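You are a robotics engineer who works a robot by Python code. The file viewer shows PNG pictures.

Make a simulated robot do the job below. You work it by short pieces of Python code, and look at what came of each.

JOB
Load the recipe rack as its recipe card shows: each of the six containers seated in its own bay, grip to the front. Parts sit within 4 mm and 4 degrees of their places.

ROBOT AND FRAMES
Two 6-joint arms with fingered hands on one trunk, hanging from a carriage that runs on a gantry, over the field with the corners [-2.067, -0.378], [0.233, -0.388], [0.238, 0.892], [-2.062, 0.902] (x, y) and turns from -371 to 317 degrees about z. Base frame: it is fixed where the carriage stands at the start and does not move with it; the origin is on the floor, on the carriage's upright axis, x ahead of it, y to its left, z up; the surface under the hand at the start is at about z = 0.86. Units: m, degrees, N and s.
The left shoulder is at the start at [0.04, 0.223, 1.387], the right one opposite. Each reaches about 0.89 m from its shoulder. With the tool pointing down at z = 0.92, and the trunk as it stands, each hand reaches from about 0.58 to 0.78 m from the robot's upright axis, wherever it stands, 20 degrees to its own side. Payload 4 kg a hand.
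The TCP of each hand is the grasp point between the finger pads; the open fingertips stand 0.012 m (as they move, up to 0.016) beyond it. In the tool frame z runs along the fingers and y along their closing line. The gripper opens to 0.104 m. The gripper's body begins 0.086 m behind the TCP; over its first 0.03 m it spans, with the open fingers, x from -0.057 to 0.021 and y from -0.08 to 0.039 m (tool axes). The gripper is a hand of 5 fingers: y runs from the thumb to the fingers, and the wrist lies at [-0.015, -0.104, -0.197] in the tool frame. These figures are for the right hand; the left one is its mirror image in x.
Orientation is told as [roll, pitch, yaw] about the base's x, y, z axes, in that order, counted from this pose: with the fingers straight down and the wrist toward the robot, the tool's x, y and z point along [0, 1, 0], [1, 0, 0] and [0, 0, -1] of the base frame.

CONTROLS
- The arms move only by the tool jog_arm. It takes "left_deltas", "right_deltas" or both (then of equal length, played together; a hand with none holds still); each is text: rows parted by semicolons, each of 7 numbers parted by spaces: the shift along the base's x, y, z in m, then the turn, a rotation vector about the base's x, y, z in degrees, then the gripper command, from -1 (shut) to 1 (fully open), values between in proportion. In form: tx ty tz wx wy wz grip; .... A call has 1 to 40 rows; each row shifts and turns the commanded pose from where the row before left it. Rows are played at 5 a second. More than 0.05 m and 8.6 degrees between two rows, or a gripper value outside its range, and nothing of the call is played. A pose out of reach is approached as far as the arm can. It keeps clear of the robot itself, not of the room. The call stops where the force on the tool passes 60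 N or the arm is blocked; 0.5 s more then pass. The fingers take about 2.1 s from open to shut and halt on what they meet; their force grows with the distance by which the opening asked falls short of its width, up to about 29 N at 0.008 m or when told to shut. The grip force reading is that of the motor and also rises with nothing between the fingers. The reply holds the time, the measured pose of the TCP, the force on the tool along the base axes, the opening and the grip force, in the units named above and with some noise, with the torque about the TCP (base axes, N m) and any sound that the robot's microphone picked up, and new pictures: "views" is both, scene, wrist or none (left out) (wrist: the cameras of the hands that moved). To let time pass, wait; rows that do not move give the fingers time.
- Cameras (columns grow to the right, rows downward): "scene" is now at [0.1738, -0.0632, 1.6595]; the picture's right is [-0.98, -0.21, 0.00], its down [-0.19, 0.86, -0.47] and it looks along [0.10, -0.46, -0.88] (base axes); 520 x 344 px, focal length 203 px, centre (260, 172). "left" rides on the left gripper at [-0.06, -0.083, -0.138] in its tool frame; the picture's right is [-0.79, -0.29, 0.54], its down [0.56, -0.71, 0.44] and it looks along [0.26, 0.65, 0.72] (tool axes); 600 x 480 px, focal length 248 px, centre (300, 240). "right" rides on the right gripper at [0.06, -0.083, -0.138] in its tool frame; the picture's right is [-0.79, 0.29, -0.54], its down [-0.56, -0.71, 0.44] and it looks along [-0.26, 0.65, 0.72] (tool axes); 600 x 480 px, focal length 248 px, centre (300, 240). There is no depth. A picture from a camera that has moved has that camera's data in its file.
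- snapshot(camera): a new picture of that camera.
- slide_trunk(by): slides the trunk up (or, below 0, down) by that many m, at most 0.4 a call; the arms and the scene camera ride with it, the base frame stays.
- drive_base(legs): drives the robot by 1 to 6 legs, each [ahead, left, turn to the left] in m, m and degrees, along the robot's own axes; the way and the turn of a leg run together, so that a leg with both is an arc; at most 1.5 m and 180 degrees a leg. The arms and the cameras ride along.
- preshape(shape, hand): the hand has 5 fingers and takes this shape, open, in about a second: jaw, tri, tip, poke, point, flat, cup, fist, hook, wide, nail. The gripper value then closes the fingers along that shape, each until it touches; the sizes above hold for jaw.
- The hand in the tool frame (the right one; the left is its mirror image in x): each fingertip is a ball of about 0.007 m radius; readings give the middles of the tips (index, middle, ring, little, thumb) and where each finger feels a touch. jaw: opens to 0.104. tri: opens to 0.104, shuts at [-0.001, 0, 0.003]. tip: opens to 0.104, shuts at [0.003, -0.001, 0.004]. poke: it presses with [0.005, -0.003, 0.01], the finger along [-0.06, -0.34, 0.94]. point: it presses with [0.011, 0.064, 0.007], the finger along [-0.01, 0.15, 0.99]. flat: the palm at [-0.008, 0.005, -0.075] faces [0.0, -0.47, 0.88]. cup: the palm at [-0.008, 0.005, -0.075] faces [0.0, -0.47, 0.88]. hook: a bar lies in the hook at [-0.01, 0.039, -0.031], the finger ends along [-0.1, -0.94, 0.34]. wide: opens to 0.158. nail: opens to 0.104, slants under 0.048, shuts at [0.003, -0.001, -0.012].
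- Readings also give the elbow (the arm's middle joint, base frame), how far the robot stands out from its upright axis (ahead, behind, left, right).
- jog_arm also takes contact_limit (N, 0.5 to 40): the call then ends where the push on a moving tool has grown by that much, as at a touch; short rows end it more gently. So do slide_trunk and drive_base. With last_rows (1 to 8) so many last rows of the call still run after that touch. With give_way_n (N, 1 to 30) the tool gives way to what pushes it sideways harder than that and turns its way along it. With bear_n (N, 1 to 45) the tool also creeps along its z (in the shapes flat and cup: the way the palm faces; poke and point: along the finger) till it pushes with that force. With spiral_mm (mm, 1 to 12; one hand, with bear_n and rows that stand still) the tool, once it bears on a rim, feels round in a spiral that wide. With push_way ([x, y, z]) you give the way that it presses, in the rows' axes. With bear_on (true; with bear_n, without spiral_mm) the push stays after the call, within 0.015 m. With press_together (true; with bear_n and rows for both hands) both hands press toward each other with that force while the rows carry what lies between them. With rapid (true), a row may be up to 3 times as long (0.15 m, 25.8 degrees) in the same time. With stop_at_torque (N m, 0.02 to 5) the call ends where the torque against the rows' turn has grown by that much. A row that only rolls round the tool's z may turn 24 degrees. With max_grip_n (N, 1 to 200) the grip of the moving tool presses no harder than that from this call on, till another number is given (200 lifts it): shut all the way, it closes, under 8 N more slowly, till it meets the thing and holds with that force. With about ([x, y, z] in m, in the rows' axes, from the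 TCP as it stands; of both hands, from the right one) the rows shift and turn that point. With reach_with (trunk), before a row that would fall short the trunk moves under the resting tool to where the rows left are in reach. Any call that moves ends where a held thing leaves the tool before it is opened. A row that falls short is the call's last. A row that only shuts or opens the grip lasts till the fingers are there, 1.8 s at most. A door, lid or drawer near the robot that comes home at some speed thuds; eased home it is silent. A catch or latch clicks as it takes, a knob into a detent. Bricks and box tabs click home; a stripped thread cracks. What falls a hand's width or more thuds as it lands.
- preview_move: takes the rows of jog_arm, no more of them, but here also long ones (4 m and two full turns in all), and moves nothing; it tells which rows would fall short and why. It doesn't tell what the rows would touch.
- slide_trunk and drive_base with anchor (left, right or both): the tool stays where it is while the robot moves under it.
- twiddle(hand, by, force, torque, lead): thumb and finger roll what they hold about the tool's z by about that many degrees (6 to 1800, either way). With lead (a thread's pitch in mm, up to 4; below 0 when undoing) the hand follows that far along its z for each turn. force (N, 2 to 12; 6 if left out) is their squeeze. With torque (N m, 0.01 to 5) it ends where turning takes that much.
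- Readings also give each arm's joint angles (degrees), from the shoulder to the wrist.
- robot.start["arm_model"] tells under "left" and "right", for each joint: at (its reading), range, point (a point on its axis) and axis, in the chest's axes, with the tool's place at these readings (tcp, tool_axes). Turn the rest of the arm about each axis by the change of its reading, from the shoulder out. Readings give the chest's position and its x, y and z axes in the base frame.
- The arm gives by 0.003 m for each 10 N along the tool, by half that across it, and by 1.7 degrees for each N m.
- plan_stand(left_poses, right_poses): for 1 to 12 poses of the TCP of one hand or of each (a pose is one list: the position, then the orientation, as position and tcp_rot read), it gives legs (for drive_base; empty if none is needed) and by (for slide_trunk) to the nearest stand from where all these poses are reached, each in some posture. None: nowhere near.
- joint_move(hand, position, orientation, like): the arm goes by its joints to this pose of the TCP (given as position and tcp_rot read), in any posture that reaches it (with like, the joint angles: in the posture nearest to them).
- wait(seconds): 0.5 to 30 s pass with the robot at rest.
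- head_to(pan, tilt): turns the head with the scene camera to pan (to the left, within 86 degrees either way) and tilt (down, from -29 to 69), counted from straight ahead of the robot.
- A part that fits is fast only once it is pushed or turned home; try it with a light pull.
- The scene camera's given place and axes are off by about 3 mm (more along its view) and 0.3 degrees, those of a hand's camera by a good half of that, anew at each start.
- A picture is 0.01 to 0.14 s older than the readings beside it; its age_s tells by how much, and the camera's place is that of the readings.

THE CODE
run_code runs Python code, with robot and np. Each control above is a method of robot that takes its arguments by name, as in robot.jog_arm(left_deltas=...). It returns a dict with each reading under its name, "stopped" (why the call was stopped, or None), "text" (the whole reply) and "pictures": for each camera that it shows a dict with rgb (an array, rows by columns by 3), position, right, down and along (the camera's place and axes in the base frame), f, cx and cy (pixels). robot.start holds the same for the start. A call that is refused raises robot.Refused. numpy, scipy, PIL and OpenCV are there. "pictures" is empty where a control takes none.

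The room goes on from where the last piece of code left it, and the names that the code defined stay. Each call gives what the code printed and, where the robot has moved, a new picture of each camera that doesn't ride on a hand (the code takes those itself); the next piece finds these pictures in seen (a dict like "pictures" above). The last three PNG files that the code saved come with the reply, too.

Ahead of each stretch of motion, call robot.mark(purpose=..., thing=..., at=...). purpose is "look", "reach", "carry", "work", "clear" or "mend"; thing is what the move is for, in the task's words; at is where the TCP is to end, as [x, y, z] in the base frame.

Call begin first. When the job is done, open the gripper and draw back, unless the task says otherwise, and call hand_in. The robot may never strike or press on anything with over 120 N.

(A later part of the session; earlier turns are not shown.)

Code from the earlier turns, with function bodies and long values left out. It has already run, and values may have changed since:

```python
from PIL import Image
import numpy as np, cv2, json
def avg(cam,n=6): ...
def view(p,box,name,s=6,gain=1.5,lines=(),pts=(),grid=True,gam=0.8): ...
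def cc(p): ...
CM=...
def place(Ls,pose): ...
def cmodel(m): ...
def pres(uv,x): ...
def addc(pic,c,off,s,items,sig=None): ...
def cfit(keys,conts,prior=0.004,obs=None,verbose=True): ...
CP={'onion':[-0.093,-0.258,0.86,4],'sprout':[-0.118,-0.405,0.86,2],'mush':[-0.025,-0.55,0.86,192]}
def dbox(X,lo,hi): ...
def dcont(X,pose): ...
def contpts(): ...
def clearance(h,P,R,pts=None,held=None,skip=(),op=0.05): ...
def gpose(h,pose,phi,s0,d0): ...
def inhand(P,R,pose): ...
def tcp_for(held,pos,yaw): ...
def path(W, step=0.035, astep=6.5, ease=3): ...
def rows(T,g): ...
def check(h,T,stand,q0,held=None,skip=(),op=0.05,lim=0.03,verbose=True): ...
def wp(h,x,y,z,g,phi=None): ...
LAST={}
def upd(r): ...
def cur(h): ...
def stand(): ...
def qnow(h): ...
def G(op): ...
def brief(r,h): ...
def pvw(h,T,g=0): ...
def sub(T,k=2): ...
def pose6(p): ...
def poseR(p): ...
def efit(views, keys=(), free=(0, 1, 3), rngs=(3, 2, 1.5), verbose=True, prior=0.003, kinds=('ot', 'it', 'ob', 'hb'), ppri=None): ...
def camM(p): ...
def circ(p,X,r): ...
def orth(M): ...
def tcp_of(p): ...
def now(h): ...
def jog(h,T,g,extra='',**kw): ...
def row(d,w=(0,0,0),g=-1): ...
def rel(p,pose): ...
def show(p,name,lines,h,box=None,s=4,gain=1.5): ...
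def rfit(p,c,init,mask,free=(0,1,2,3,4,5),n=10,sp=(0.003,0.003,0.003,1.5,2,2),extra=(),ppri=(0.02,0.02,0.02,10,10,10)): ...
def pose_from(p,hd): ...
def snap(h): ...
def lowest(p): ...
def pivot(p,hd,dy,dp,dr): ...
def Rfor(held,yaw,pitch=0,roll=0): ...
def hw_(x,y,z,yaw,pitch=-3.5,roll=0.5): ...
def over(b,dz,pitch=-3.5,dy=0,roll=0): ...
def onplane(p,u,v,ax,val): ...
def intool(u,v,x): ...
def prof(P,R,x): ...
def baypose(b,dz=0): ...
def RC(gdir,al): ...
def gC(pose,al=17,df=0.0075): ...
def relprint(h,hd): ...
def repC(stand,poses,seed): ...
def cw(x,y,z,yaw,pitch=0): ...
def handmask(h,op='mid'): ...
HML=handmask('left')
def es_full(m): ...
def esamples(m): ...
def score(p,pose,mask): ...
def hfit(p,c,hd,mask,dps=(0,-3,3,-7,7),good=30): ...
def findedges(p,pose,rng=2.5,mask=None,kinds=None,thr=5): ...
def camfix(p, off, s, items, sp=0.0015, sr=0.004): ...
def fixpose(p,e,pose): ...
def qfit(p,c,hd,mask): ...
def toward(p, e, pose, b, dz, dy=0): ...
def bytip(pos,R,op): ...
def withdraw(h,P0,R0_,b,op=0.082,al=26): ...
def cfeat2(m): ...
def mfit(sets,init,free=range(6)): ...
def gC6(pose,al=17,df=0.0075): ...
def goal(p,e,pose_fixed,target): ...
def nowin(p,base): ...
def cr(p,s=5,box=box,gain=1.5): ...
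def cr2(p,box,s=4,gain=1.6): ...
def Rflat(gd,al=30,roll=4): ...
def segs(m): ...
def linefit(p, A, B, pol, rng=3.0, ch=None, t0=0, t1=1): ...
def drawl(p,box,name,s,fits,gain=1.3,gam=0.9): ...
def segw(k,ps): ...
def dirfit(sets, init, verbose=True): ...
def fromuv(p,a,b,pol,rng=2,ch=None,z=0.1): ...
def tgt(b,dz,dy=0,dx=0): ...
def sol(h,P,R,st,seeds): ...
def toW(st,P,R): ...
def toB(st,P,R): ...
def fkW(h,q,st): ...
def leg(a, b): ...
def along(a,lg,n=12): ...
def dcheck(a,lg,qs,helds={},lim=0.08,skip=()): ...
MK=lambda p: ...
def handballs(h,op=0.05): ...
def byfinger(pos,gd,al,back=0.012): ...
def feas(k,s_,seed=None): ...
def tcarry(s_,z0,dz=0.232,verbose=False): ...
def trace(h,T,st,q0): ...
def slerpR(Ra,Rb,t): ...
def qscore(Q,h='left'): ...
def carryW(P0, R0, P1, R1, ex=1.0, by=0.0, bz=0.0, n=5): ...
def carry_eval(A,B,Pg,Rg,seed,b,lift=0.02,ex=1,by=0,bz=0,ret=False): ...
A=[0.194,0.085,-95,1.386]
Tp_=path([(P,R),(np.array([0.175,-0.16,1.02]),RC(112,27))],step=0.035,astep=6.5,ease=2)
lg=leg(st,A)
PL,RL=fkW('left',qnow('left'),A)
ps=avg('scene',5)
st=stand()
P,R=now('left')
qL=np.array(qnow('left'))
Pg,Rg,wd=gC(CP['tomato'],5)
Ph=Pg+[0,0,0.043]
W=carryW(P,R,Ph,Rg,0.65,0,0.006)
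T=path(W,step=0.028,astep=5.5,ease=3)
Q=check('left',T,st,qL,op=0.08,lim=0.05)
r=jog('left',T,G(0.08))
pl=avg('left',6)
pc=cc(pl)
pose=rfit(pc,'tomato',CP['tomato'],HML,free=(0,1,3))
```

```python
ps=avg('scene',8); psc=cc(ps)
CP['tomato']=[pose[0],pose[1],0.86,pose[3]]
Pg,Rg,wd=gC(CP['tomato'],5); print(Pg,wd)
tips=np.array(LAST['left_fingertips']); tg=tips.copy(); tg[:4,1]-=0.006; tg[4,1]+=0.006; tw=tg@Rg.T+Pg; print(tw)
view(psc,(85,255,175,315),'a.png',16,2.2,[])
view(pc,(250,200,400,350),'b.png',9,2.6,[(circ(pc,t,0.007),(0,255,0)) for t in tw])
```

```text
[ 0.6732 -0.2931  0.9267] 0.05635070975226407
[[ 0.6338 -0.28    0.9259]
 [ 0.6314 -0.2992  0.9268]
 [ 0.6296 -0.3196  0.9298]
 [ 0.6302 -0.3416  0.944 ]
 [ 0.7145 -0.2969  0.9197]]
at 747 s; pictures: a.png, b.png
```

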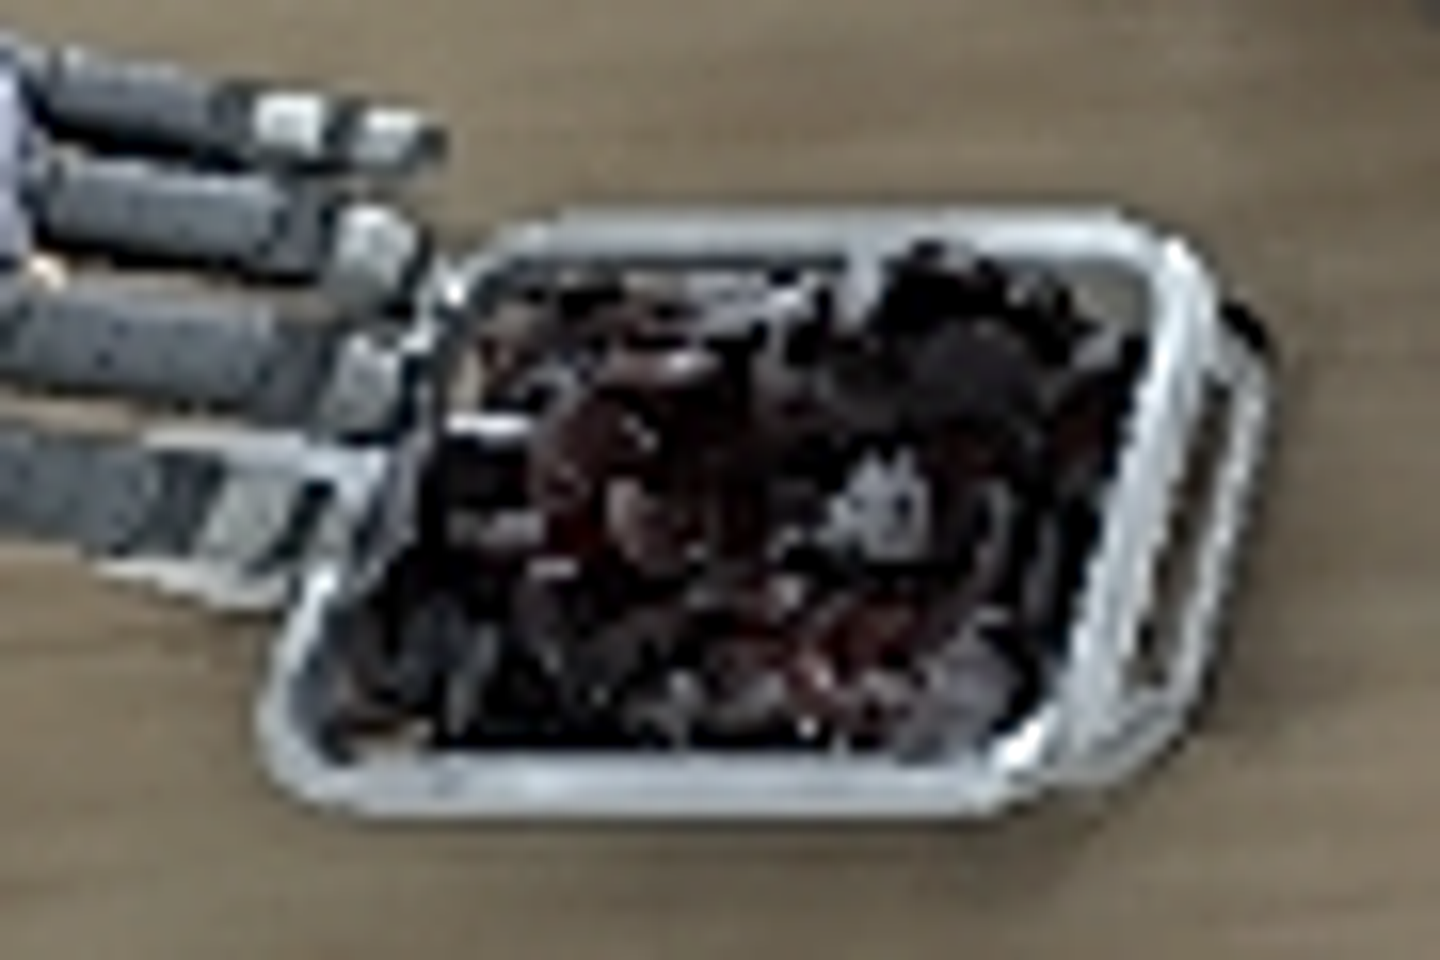

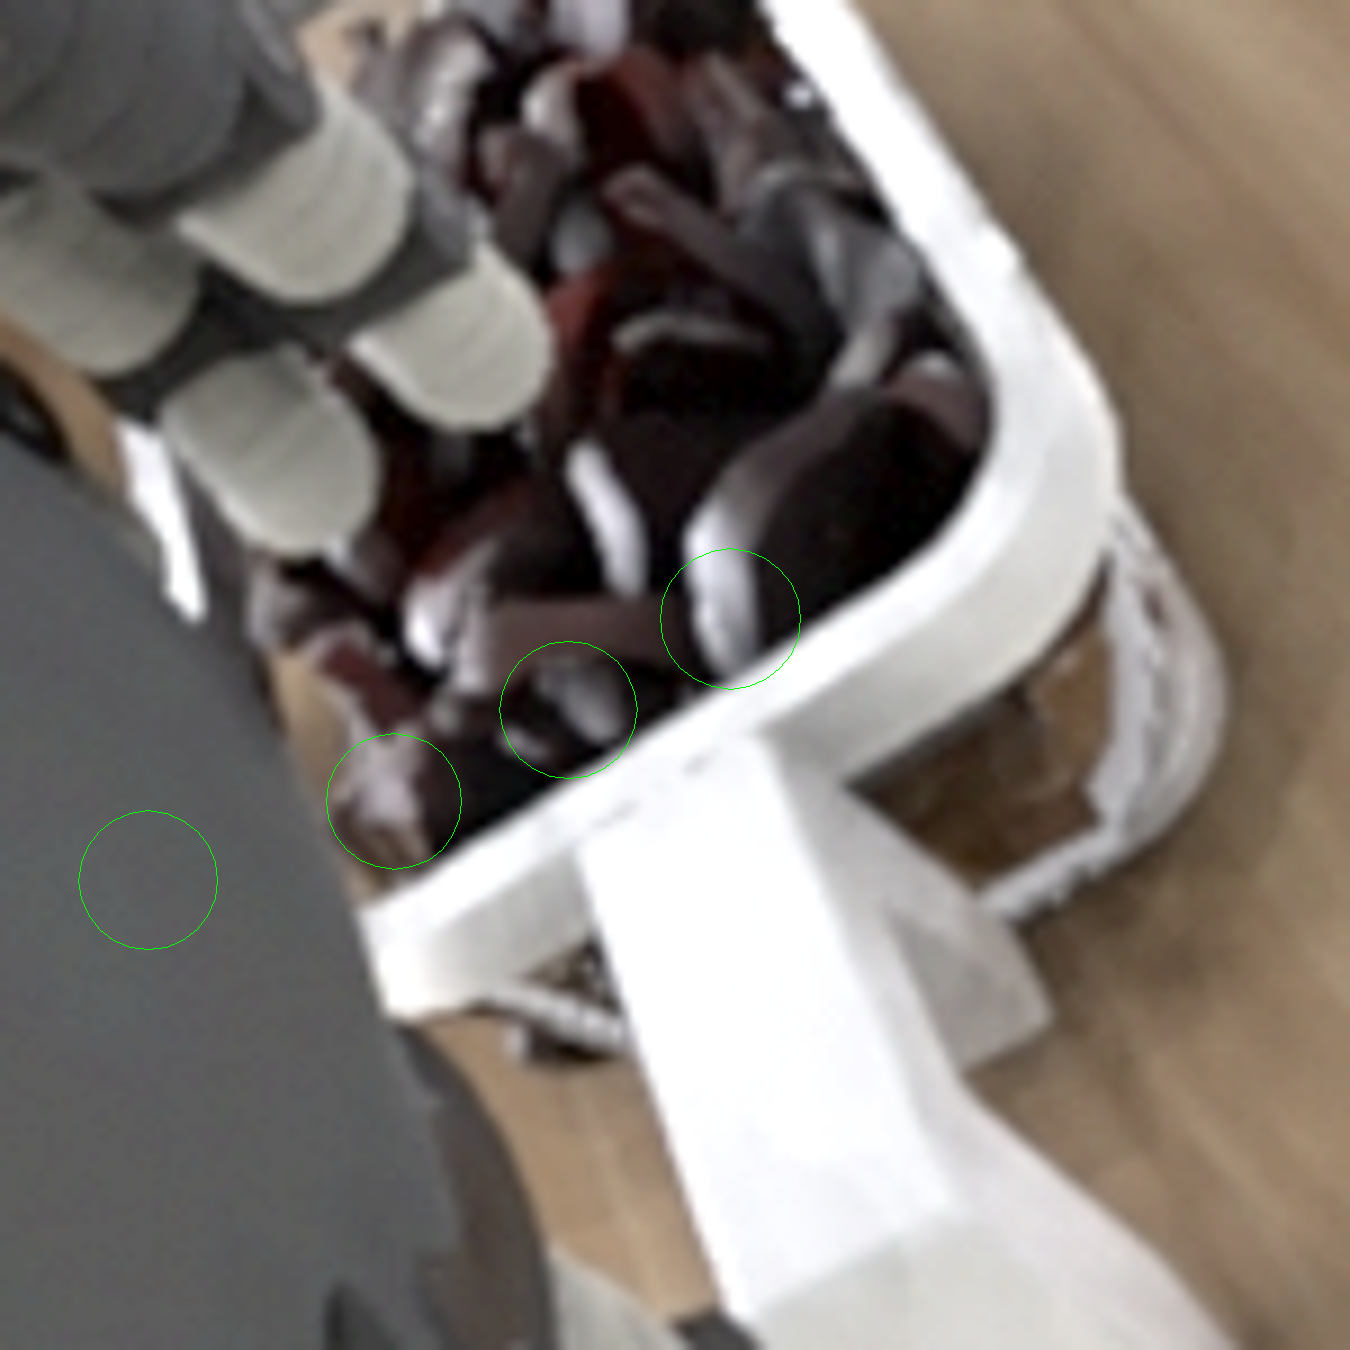

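```python
P,R=tcp_of(pl)
T=path([(P,R),(Pg+[0,0,0.02],Rg),(Pg,Rg)],step=0.008,astep=3,ease=1)
print(len(T)); Q=check('left',T,stand(),qnow('left'),op=0.07,skip=('tomato',),lim=0.04)
r=jog('left',T,G(0.07),contact_limit=4)
pl=avg('left',6); pc=cc(pl)
pose=rfit(pc,'tomato',CP['tomato'],HML,free=(0,1,3),n=4); relprint('left',rel(pl,pose))
show(pl,'a.png',place(cmodel(CM),pose),'left',box=(250,130,600,420))
```

```text
8
n 7 margin 23 err 0.0001 qmin [  -4.   58.    0.   78.  100.  -92. -101.] qmax [  0.  66.   0.  84. 108. -89. -98.] maxstep 1.0 
    {('wrist', 'wall'): (0.026, 7), ('fore', 'wall'): (0.028, 3)}
stopped stopped in row 7 (left hand): the force on the tool changed by as much as was asked; the commanded pose now lies on the row's line, as far along as the tool got | t 754.2 {'position': [0.6727, -0.2938, 0.9314], 'tcp_rot': [0.2, -5.4, 174.8], 'contact_force': [0.4, 0.0, 2.4], 'wrist_torque': [-0.02, 0.12, 0.0], 'opening': 0.0712, 'grip_force': 0.1, 'shape': 'jaw', 'fingertips': [[-0.0088, 0.0423, 0.004], [0.0101, 0.042, 0.004], [0.0298, 0.042, -0.0001], [0.0519, 0.0424, -0.0128], [0.0012, -0.0416, 0.0036]], 'joint angles': [-0.2, 58.7, 0.0, 78.4, 101.1, -91.9, -101.5], "joints allow a turn about the tool's z of": [30.0, -50.0]}
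["left joints allow a turn about the tool's z of: [30.0, -50.0]", "stopped in row 7 (left hand): the force on the tool changed by as much as was asked; the commanded pose now lies on the row's line, as far along as the tool got"]
  at [ 0.6724 -0.2928  0.9322] [  0.147   -5.4724 174.6846] off [-0.0008  0.0003  0.0056] [-0.1041  0.4835 -0.4764]
  fit tomato [ 0.5701 -0.2837  0.86   -5.0348  0.      0.    ] score 31
  in hand: s -0.0253 side -0.0000 d 0.0020 | yaw 0.3 pitch 11.5 roll 0.2
at 758 s; pictures: scene, a.png
```

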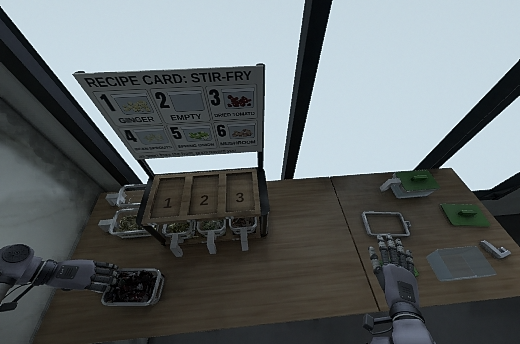

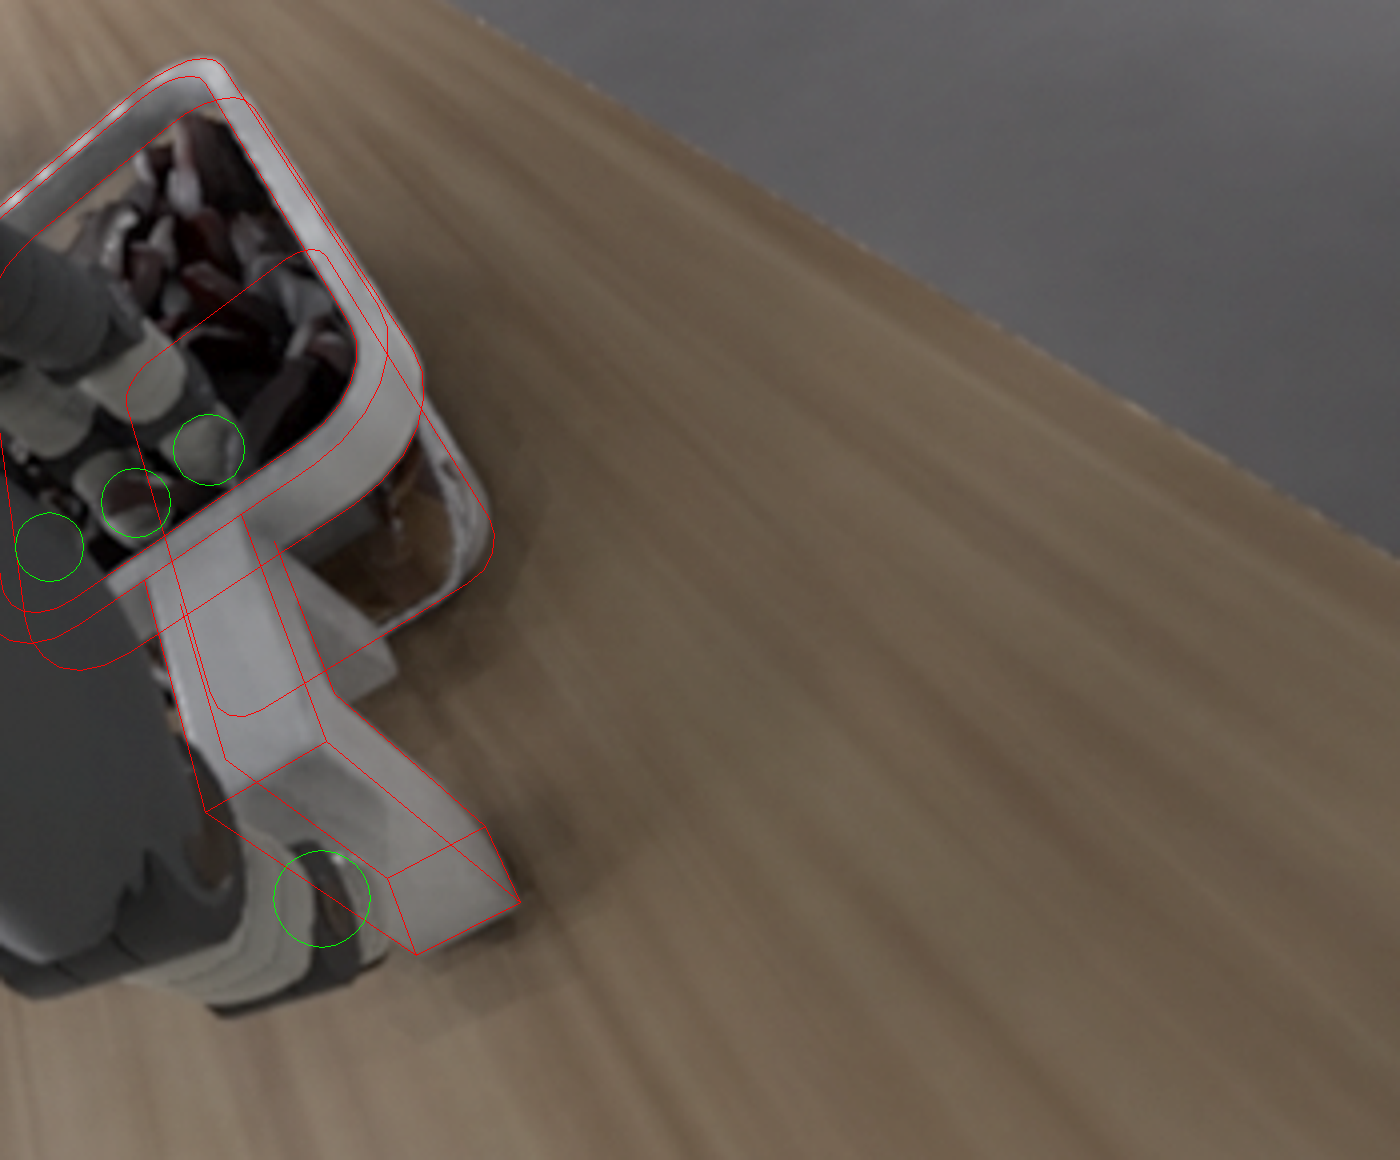

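```python
print({k:v for k,v in r.items() if 'touch' in k})
P,R=tcp_of(pl)
Pg,Rg,wd=gC(CP['tomato'],5)
d=(Pg-P); print(d)
s='; '.join([row([0.0002,-0.0001,-0.0012],(0,0,0),G(o)) for o in (0.067,0.064,0.063,0.063)]+[row([0,0,0],(0,0,0),G(0.063))]*2)
r=upd(robot.jog_arm(left_deltas=s,contact_limit=7)); brief(r,'left')
pl=avg('left',6); pc=cc(pl)
pose=rfit(pc,'tomato',CP['tomato'],HML,free=(0,1,3),n=4); relprint('left',rel(pl,pose))
show(pl,'a.png',place(cmodel(CM),pose),'left',box=(230,130,450,400),s=5,gain=1.9)
```

```text
{}
[ 0.0008 -0.0003 -0.0056]
stopped None | t 764.5 {'position': [0.6737, -0.2937, 0.9273], 'tcp_rot': [0.3, -5.3, 175.3], 'contact_force': [-0.9, 0.0, 4.3], 'mean force': [-0.89, -0.05, 4.49], 'wrist_torque': [-0.07, 0.24, 0.03], 'opening': 0.064, 'grip_force': 0.1, 'shape': 'jaw', 'fingertips': [[-0.0094, 0.0389, 0.0043], [0.0105, 0.0388, 0.004], [0.0292, 0.0391, 0.0004], [0.0516, 0.0396, -0.0119], [-0.0008, -0.039, 0.0034]], 'joint angles': [-0.7, 58.7, 0.0, 78.3, 101.0, -91.0, -101.6], "joints allow a turn about the tool's z of": [30.0, -60.0]}
["left joints allow a turn about the tool's z of: [30.0, -60.0]"]
  fit tomato [ 0.5708 -0.2839  0.86   -5.0001  0.      0.    ] score 30
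  in hand: s -0.0255 side 0.0001 d 0.0075 | yaw -0.2 pitch 11.6 roll 0.4
at 768 s; pictures: scene, a.png
```

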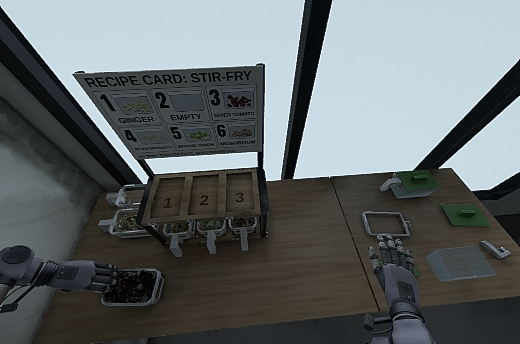

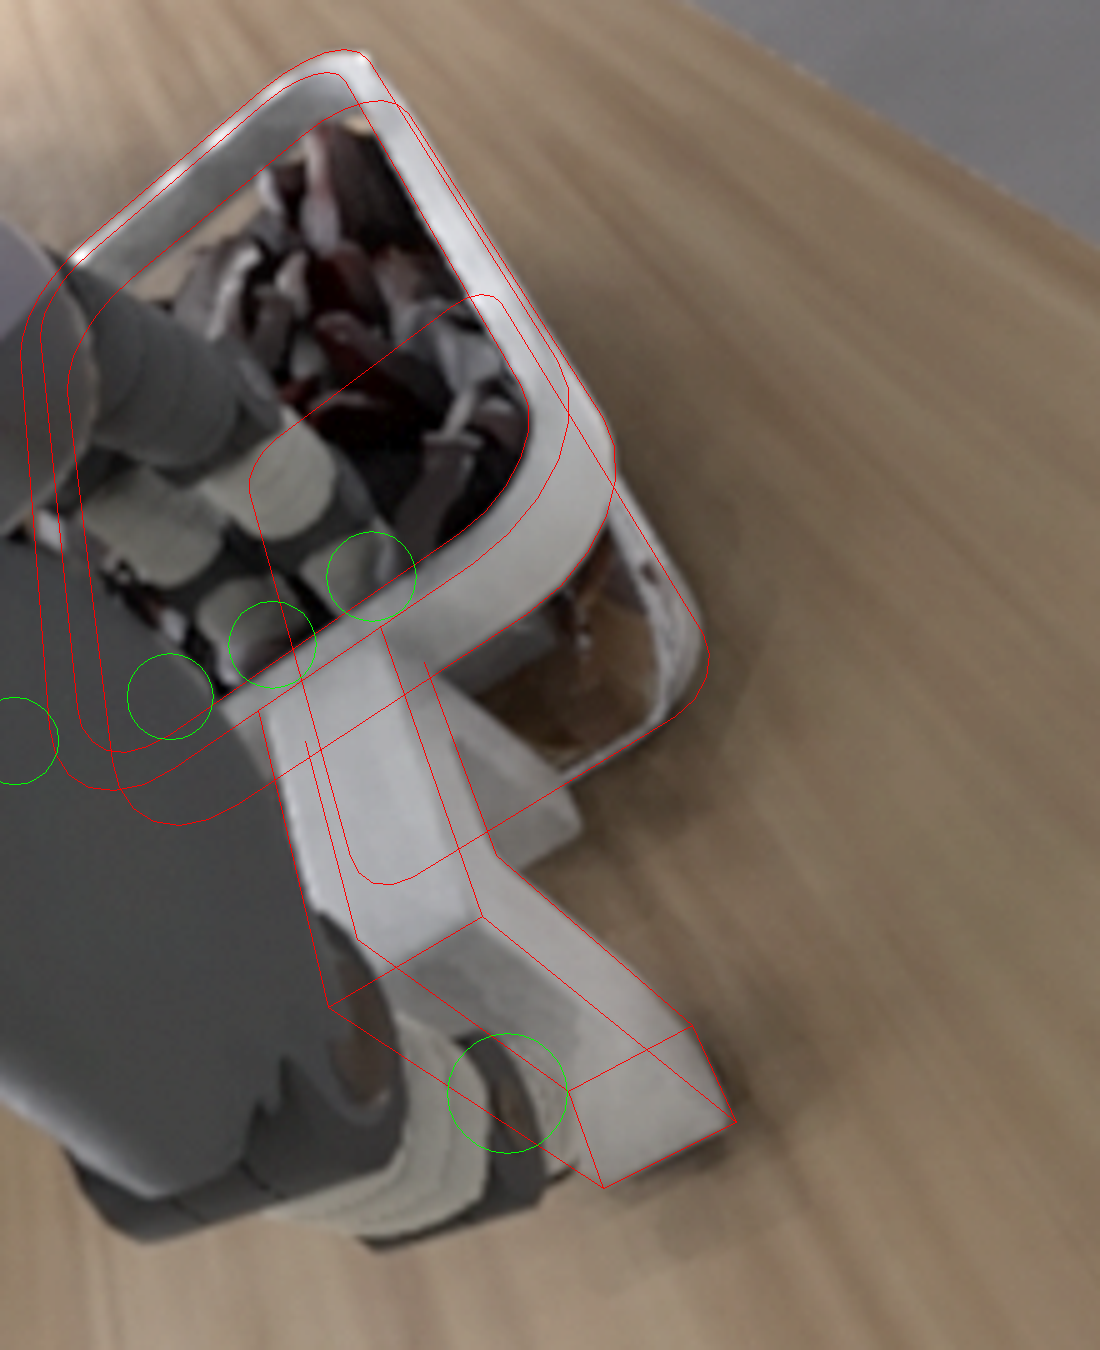

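```python
robot.mark(purpose='reach',thing='dried tomato container',at=[0.6735,-0.2935,0.927])
r=upd(robot.jog_arm(left_deltas=row([0,0,0],(0,0,0),-1)+'; '+row([0,0,0],(0,0,0),-1)+'; '+row([0,0,0],(0,0,0),-1),max_grip_n=24)); brief(r,'left')
pl=avg('left',5); pc=cc(pl)
pose=rfit(pc,'tomato',CP['tomato'],HML,n=4); relprint('left',rel(pl,pose))
pose=rfit(pc,'tomato',CP['tomato'],HML,free=(0,1,3),n=4); relprint('left',rel(pl,pose))
show(pl,'a.png',place(cmodel(CM),pose),'left',box=(230,130,450,400),s=5,gain=1.9)
```

```text
stopped None | t 770.2 {'position': [0.6733, -0.2938, 0.9272], 'tcp_rot': [0.3, -5.2, 175.4], 'contact_force': [-0.8, -0.9, 2.6], 'mean force': [-1.92, -0.09, 4.18], 'wrist_torque': [-0.03, 0.15, 0.01], 'opening': 0.0511, 'grip_force': 24.2, 'shape': 'jaw', 'fingertips': [[-0.0076, 0.0311, 0.0051], [0.0096, 0.0317, 0.0035], [0.0291, 0.0338, 0.0008], [0.0487, 0.0252, -0.0131], [0.0001, -0.036, 0.0032]], 'touch': [[-0.0082, 0.0261, 0.0036], [0.0102, 0.0254, 0.0033], None, None, [-0.0002, -0.03, 0.0061]], 'joint angles': [-0.7, 58.7, 0.0, 78.4, 100.9, -91.0, -101.5], "joints allow a turn about the tool's z of": [30.0, -60.0]}
["left joints allow a turn about the tool's z of: [30.0, -60.0]"]
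  fit tomato [ 0.5746 -0.2852  0.8607 -5.2905 -0.114  -0.1876] score 34
  in hand: s -0.0290 side 0.0004 d 0.0067 | yaw -0.7 pitch 11.8 roll -0.1
  fit tomato [ 0.5741 -0.285   0.86   -5.417   0.      0.    ] score 32
  in hand: s -0.0286 side 0.0007 d 0.0058 | yaw -0.9 pitch 11.9 roll 0.1
at 774 s; pictures: scene, a.png
```

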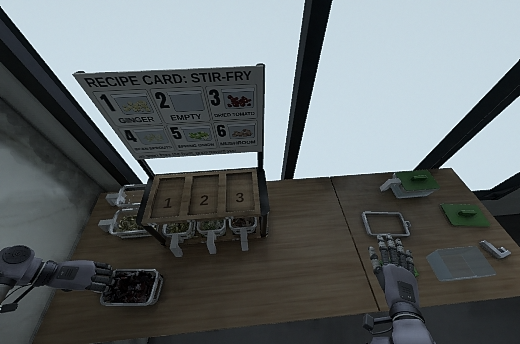

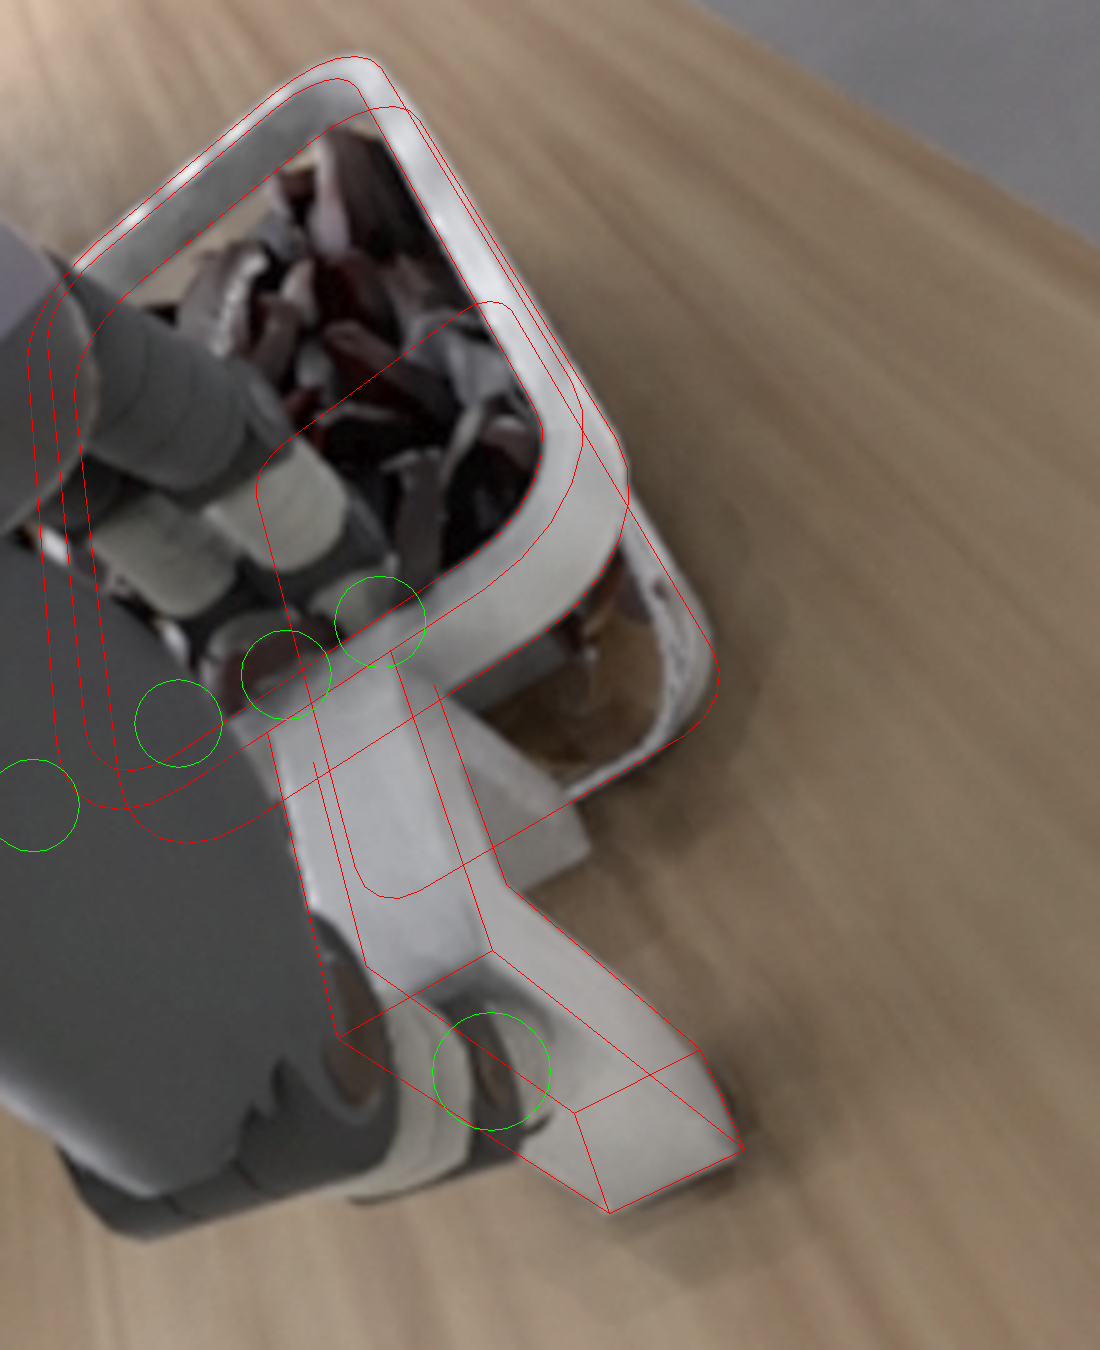

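```python
held=rel(pl,pose); heldT0=held; CPt=CP['tomato']
robot.mark(purpose='carry',thing='dried tomato container',at=[0.199,-0.404,1.155])
s='; '.join(row([-0.0005,0,z]) for z in (0.002,0.004,0.006,0.006,0.004))+'; '+row([0,0,0])+'; '+row([0,0,0])
r=upd(robot.jog_arm(left_deltas=s)); brief(r,'left')
pl=avg('left',5)
pose,sc=qfit(pl,'tomato',held,HML)
show(pl,'a.png',place(cmodel(CM),pose),'left',box=(230,130,450,400),s=5,gain=1.9)
ps=avg('scene',4); view(ps,(60,240,190,330),'b.png',10,2.0,[])
```

```text
stopped None | t 776.4 {'position': [0.6708, -0.2931, 0.948], 'tcp_rot': [0.0, -5.0, 175.4], 'contact_force': [-0.4, -0.2, -2.2], 'mean force': [-0.12, 0.12, -2.57], 'wrist_torque': [-0.01, -0.26, -0.04], 'opening': 0.0417, 'grip_force': 24.0, 'shape': 'jaw', 'fingertips': [[-0.0079, 0.0298, 0.004], [0.0103, 0.0309, 0.0048], [0.0288, 0.0321, 0.0003], [0.0477, 0.0224, -0.0121], [0.0008, -0.0343, 0.0034]], 'touch': [[-0.0075, 0.0255, 0.0039], [0.0098, 0.026, 0.0048], [0.0295, 0.0274, 0.0001], None, [0.0014, -0.0298, 0.0046]], 'joint angles': [-2.3, 61.9, 0.0, 81.8, 104.1, -89.8, -99.0], "joints allow a turn about the tool's z of": [30.0, -40.0]}
["left joints allow a turn about the tool's z of: [30.0, -40.0]"]
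  fit [ 0.5729 -0.2844  0.8782 -6.001  -1.1659  0.2824] score 34
  in hand: s -0.0291 side 0.0008 d 0.0059 | yaw -1.4 pitch 10.7 roll 0.2
at 782 s; pictures: scene, a.png, b.png
```

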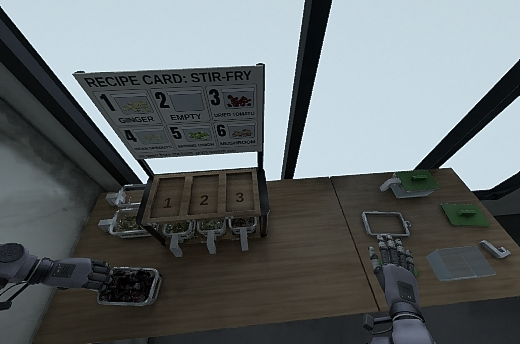

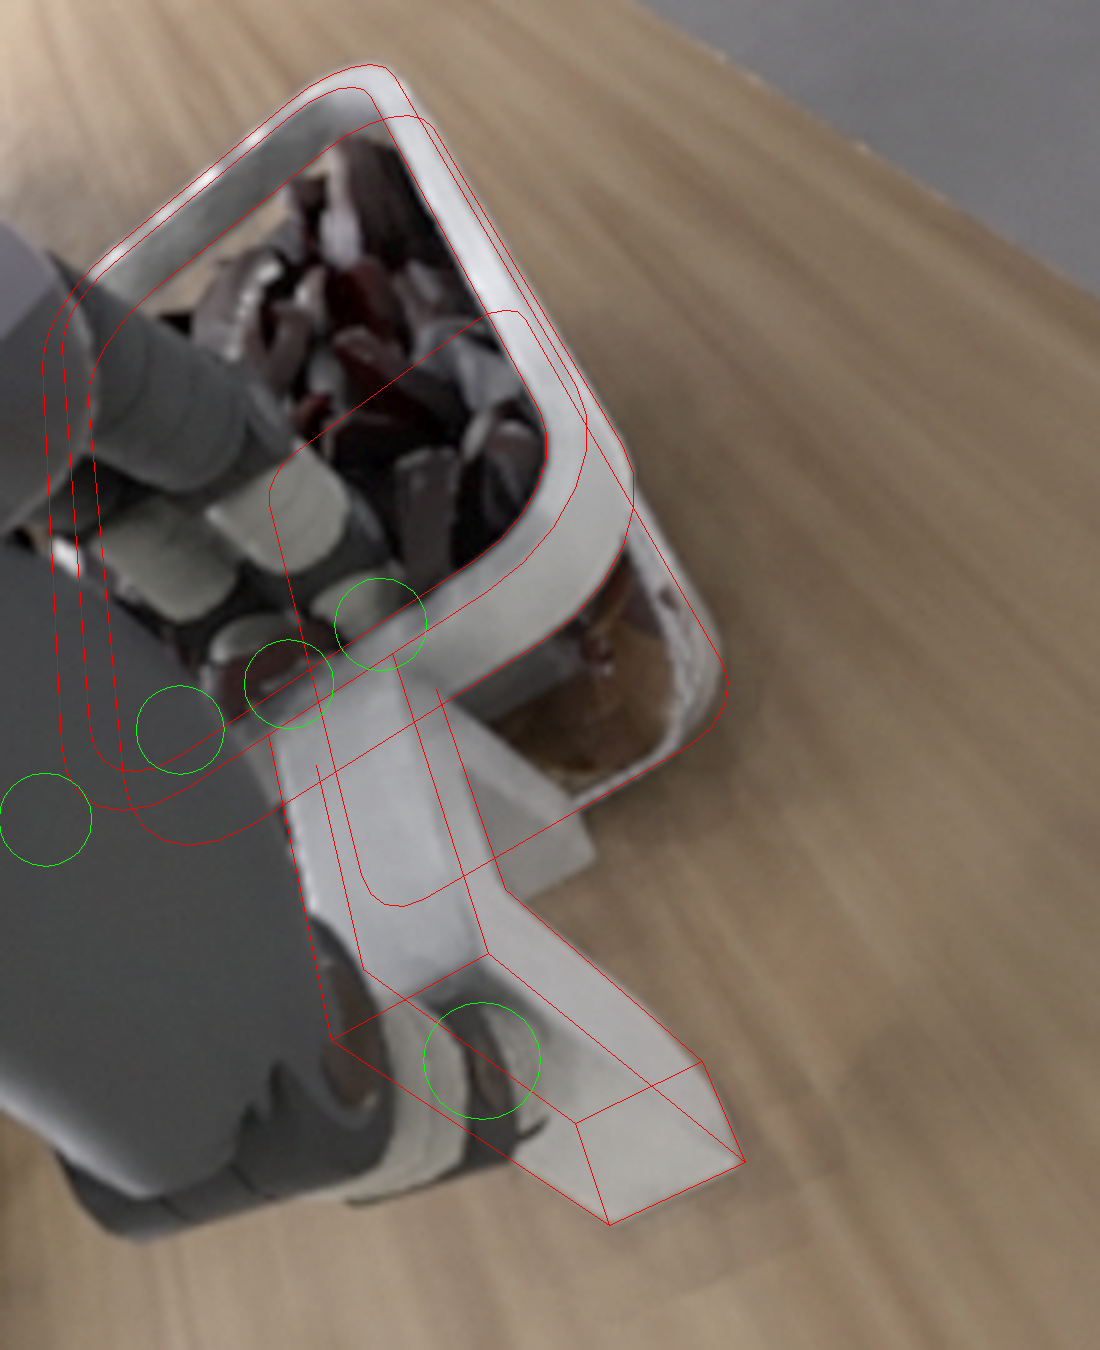

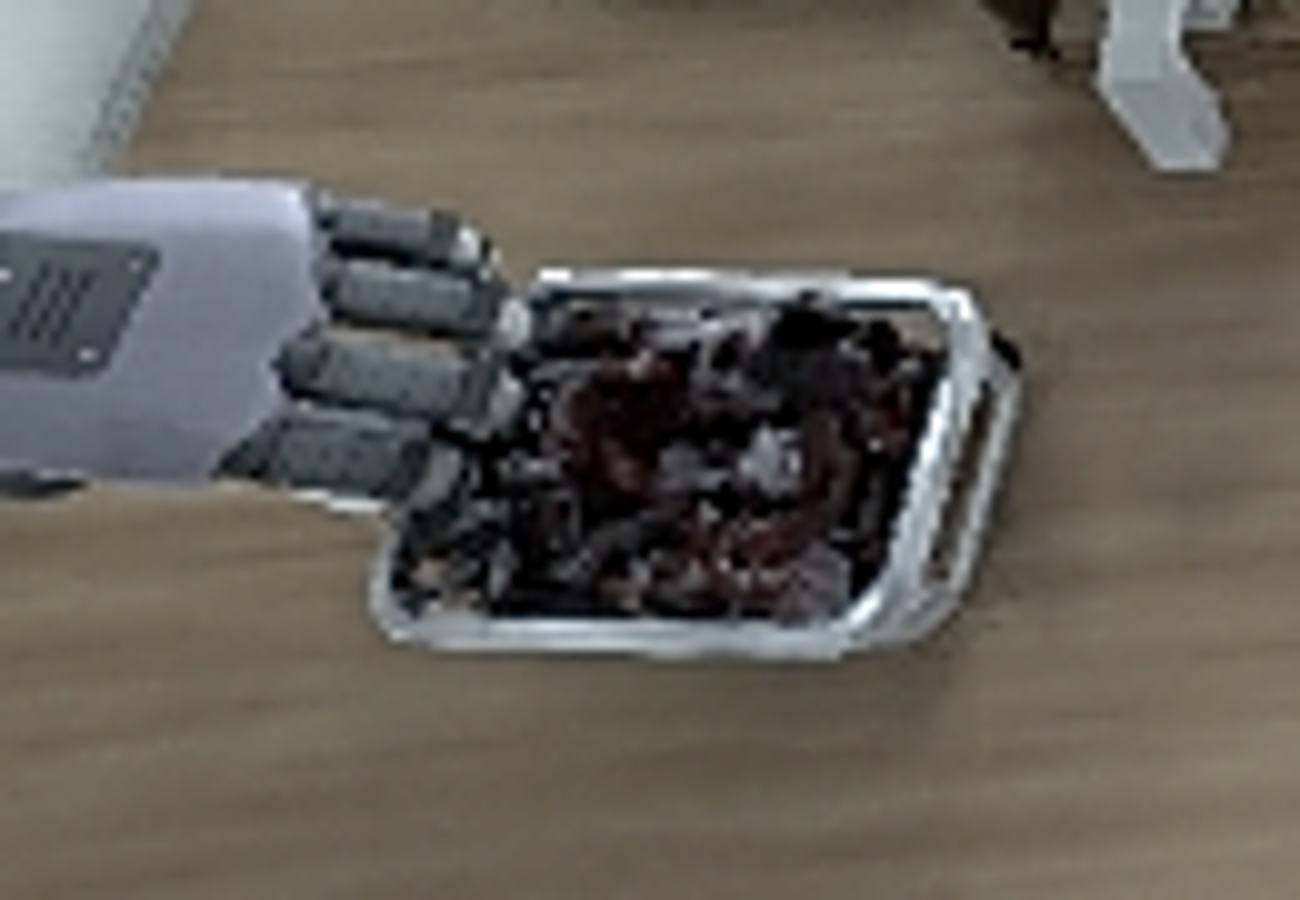

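```python
held=rel(pl,pose); CPall=dict(CP); CP.pop('tomato')
st=stand(); qL=np.array(qnow('left')); print(st)
res=[]
for B in ([0.0,0.19,-108,1.61],[0.0,0.17,-108,1.61],[0.02,0.19,-112,1.61],[-0.03,0.17,-105,1.61],[0.04,0.2,-114,1.6],[-0.02,0.19,-108,1.6]):
    P0,R0=fkW('left',qL,B); P1,R1=over(3,0.03,0,0.075)
    for ex in (1.6,2,2.4):
        T=path(carryW(P0,R0,P1,R1,ex,0,0),step=0.024,astep=4.5,ease=4)+[over(3,0.015,0,0),over(3,0,0,0)]
        Q,mg,er,xm=trace('left',T,B,qL)
        print(B,ex,'score %.0f err %.4f'%(qscore(Q),er),Q.min(0).round(),Q.max(0).round(),np.abs(np.diff(Q[:-2],axis=0)).max().round(),len(T))
B=[0.0,0.19,-108,1.61]; s1=st[:3]+[B[3]]; lg=leg(s1,B); print(lg)
dcheck(s1,lg,{'left':qL,'right':qnow('right')},{'left':held},lim=0.1)
P0,R0=fkW('left',qL,B); T=path(carryW(P0,R0,P1,R1,2,0,0),step=0.024,astep=4.5,ease=4); Q=check('left',T,B,qL,held,lim=0.06)
print(np.array([np.r_[t[0],(t[0]+t[1]@held[0])] for t in T]).round(3)[::3])
```

```text
[0.1887, 0.0943, -95.41697293985233, 1.3861]
[0.0, 0.19, -108, 1.61] 1.6 score 16 err 0.0001 [-25.  10.   0.  82.  -7. -90. -99.] [  2.  69.   0. 123. 106. -37.  24.] 9.0 32
[0.0, 0.19, -108, 1.61] 2 score 20 err 0.0001 [-22.  10.   0.  82.  -7. -90. -99.] [  2.  65.   0. 123. 104. -41.  24.] 8.0 32
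[0.0, 0.19, -108, 1.61] 2.4 score 21 err 0.0000 [-20.  10.   0.  82.  -7. -90. -99.] [  2.  63.   0. 123. 104. -44.  24.] 8.0 33
[0.0, 0.17, -108, 1.61] 1.6 score 12 err 0.0001 [-30.   9.   0.  82.  -8. -90. -99.] [ -1.  73.   0. 125. 107. -31.  24.] 11.0 32
[0.0, 0.17, -108, 1.61] 2 score 16 err 0.0001 [-27.   9.   0.  82.  -8. -90. -99.] [ -1.  69.   0. 125. 104. -36.  24.] 9.0 32
[0.0, 0.17, -108, 1.61] 2.4 score 18 err 0.0000 [-25.   9.   0.  82.  -8. -90. -99.] [ -1.  66.   0. 126. 104. -39.  24.] 8.0 33
[0.02, 0.19, -112, 1.61] 1.6 score 9 err 0.0001 [-32.  12.   0.  82.  -9. -90. -99.] [ -1.  76.   0. 124. 108. -27.  30.] 12.0 33
[0.02, 0.19, -112, 1.61] 2 score 14 err 0.0001 [-29.  12.   0.  82.  -9. -90. -99.] [ -1.  71.   0. 124. 105. -32.  30.] 10.0 33
[0.02, 0.19, -112, 1.61] 2.4 score 17 err 0.0001 [-27.  12.   0.  82.  -9. -90. -99.] [ -1.  68.   0. 124. 104. -36.  30.] 9.0 33
[-0.03, 0.17, -105, 1.61] 1.6 score 14 err 0.0001 [-27.  13.   0.  82.  -4. -90. -99.] [  0.  71.   0. 124. 106. -34.  23.] 10.0 31
[-0.03, 0.17, -105, 1.61] 2 score 18 err 0.0001 [-24.  13.   0.  82.  -4. -90. -99.] [  0.  67.   0. 124. 104. -39.  23.] 9.0 31
[-0.03, 0.17, -105, 1.61] 2.4 score 20 err 0.0000 [-22.  13.   0.  82.  -4. -90. -99.] [  0.  64.   0. 124. 104. -42.  23.] 8.0 32
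[0.04, 0.2, -114, 1.6] 1.6 score 7 err 0.0001 [-33.  11.   0.  82. -11. -90. -99.] [  0.  78.   0. 125. 109. -25.  30.] 13.0 33
[0.04, 0.2, -114, 1.6] 2 score 12 err 0.0001 [-29.  11.   0.  82. -11. -90. -99.] [  0.  73.   0. 125. 105. -31.  30.] 11.0 33
[0.04, 0.2, -114, 1.6] 2.4 score 15 err 0.0001 [-27.  11.   0.  82. -11. -90. -99.] [  0.  70.   0. 125. 104. -35.  30.] 9.0 34
[-0.02, 0.19, -108, 1.6] 1.6 score 10 err 0.0001 [-30.  16.   0.  82.  -3. -90. -99.] [  1.  75.   0. 124. 108. -29.  28.] 11.0 32
[-0.02, 0.19, -108, 1.6] 2 score 14 err 0.0001 [-26.  16.   0.  82.  -3. -90. -99.] [  1.  71.   0. 124. 105. -34.  28.] 10.0 32
[-0.02, 0.19, -108, 1.6] 2.4 score 17 err 0.0000 [-24.  16.   0.  82.  -3. -90. -99.] [  1.  68.   0. 124. 104. -38.  28.] 9.0 33
[-0.0555269370750706, -0.20460522948544935, -12.583027060147671]
  drive left {('hand', 'wall'): (0.084, 0), ('wrist', 'wall'): (0.028, 0), ('cam', 'wall'): (0.084, 0), ('elbow', 'wall'): (0.079, 0), ('fore', 'wall'): (0.031, 0), ('cont', 'upboard'): (0.082, 5), ('cont', 'postL'): (0.09, 4)}
  drive right {}
  base path x max 0.189
n 29 margin 21 err 0.0001 qmin [-22.  10.   0.  82.  -7. -90. -99.] qmax [ -2.  65.   0. 123. 104. -41.  24.] maxstep 8.0 
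    {('cont', 'upboard'): (0.008, 12), ('cont', 'postR'): (0.03, 12)}
[[ 0.386 -0.293  1.171  0.294 -0.262  1.101]
 [ 0.358 -0.298  1.173  0.264 -0.273  1.103]
 [ 0.314 -0.308  1.177  0.217 -0.303  1.107]
 [ 0.289 -0.313  1.179  0.193 -0.331  1.109]
 [ 0.269 -0.317  1.181  0.18  -0.357  1.111]
 [ 0.252 -0.321  1.182  0.174 -0.38   1.113]
 [ 0.236 -0.324  1.184  0.173 -0.4    1.114]
 [ 0.221 -0.327  1.185  0.178 -0.416  1.116]
 [ 0.209 -0.33   1.186  0.187 -0.426  1.117]
 [ 0.2   -0.332  1.186  0.196 -0.431  1.118]]
at 782 s; pictures: none, as the robot has not moved
```

```python
r=upd(robot.slide_trunk(by=0.228)); brief(r,'left')
st=stand(); B=[0.0,0.195,-108,st[3]]; lg=leg(st,B); print(st,lg)
pl=avg('left',2); CP['tomato']=CPall['tomato']; pose,sc=qfit(pl,'tomato',held,HML); CP.pop('tomato')
ok=r['stopped'] is None and r['left_grip_force']>15 and np.linalg.norm(rel(pl,pose)[0]-held[0])<0.006
print(ok)
if ok:
    r=upd(robot.drive_base(legs=[lg])); brief(r,'left'); print(stand())
pl=avg('left',4); CP['tomato']=CPall['tomato']; pose,sc=qfit(pl,'tomato',held,HML); CP.pop('tomato')
show(pl,'a.png',place(cmodel(CM),pose),'left',box=(0,0,600,480),s=2,gain=1.5)
ps=avg('scene',4); Image.fromarray(cr2(ps,(0,0,520,344),3,1.4)).save('b.png')
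```

```text
stopped None | t 790.1 {'position': [0.6716, -0.2934, 1.1756], 'tcp_rot': [0.0, -5.1, 175.4], 'contact_force': [0.2, 0.3, -2.3], 'wrist_torque': [-0.08, -0.24, -0.04], 'opening': 0.0422, 'grip_force': 24.6, 'shape': 'jaw', 'fingertips': [[-0.0079, 0.0298, 0.004], [0.0103, 0.0309, 0.0048], [0.0288, 0.0321, 0.0003], [0.0477, 0.0224, -0.0121], [0.0008, -0.0343, 0.0034]], 'touch': [[-0.0077, 0.0261, 0.0036], [0.0104, 0.0264, 0.0053], [0.0297, 0.027, -0.0002], None, [0.0012, -0.0291, 0.0039]], 'joint angles': [-2.4, 62.0, 0.0, 81.8, 104.3, -89.7, -99.1]}
[0.1887, 0.0917, -95.41697293985233, 1.6133] [-0.06298377845807698, -0.2061506189850952, -12.583027060147671]
  fit [ 0.5735 -0.2849  1.1036 -6.1521 -1.4287  0.7275] score 34
  in hand: s -0.0292 side 0.0009 d 0.0059 | yaw -1.4 pitch 10.6 roll 0.6
True
stopped None | t 793.7 {'position': [0.3882, -0.2816, 1.1759], 'tcp_rot': [0.0, -5.0, 163.2], 'contact_force': [-0.7, -0.4, -2.4], 'wrist_torque': [-0.11, -0.26, 0.02], 'opening': 0.041, 'grip_force': 24.3, 'shape': 'jaw', 'fingertips': [[-0.0079, 0.0298, 0.004], [0.0103, 0.0309, 0.0048], [0.0288, 0.0321, 0.0003], [0.0472, 0.02, -0.0122], [0.0024, -0.034, 0.0031]], 'touch': [[-0.0077, 0.0256, 0.0042], [0.0108, 0.0269, 0.0046], [0.0293, 0.0266, 0.0007], None, [0.0022, -0.0305, 0.0038]], 'joint angles': [-2.4, 62.1, 0.0, 81.9, 104.3, -89.6, -99.1]}
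[-0.0014, 0.198, -107.52355547306327, 1.6137]
  fit [  0.2964  -0.2519   1.104  -18.0171  -1.5998   0.7016] score 33
  in hand: s -0.0295 side 0.0009 d 0.0058 | yaw -1.2 pitch 10.4 roll 0.6
at 800 s; pictures: scene, a.png, b.png
```

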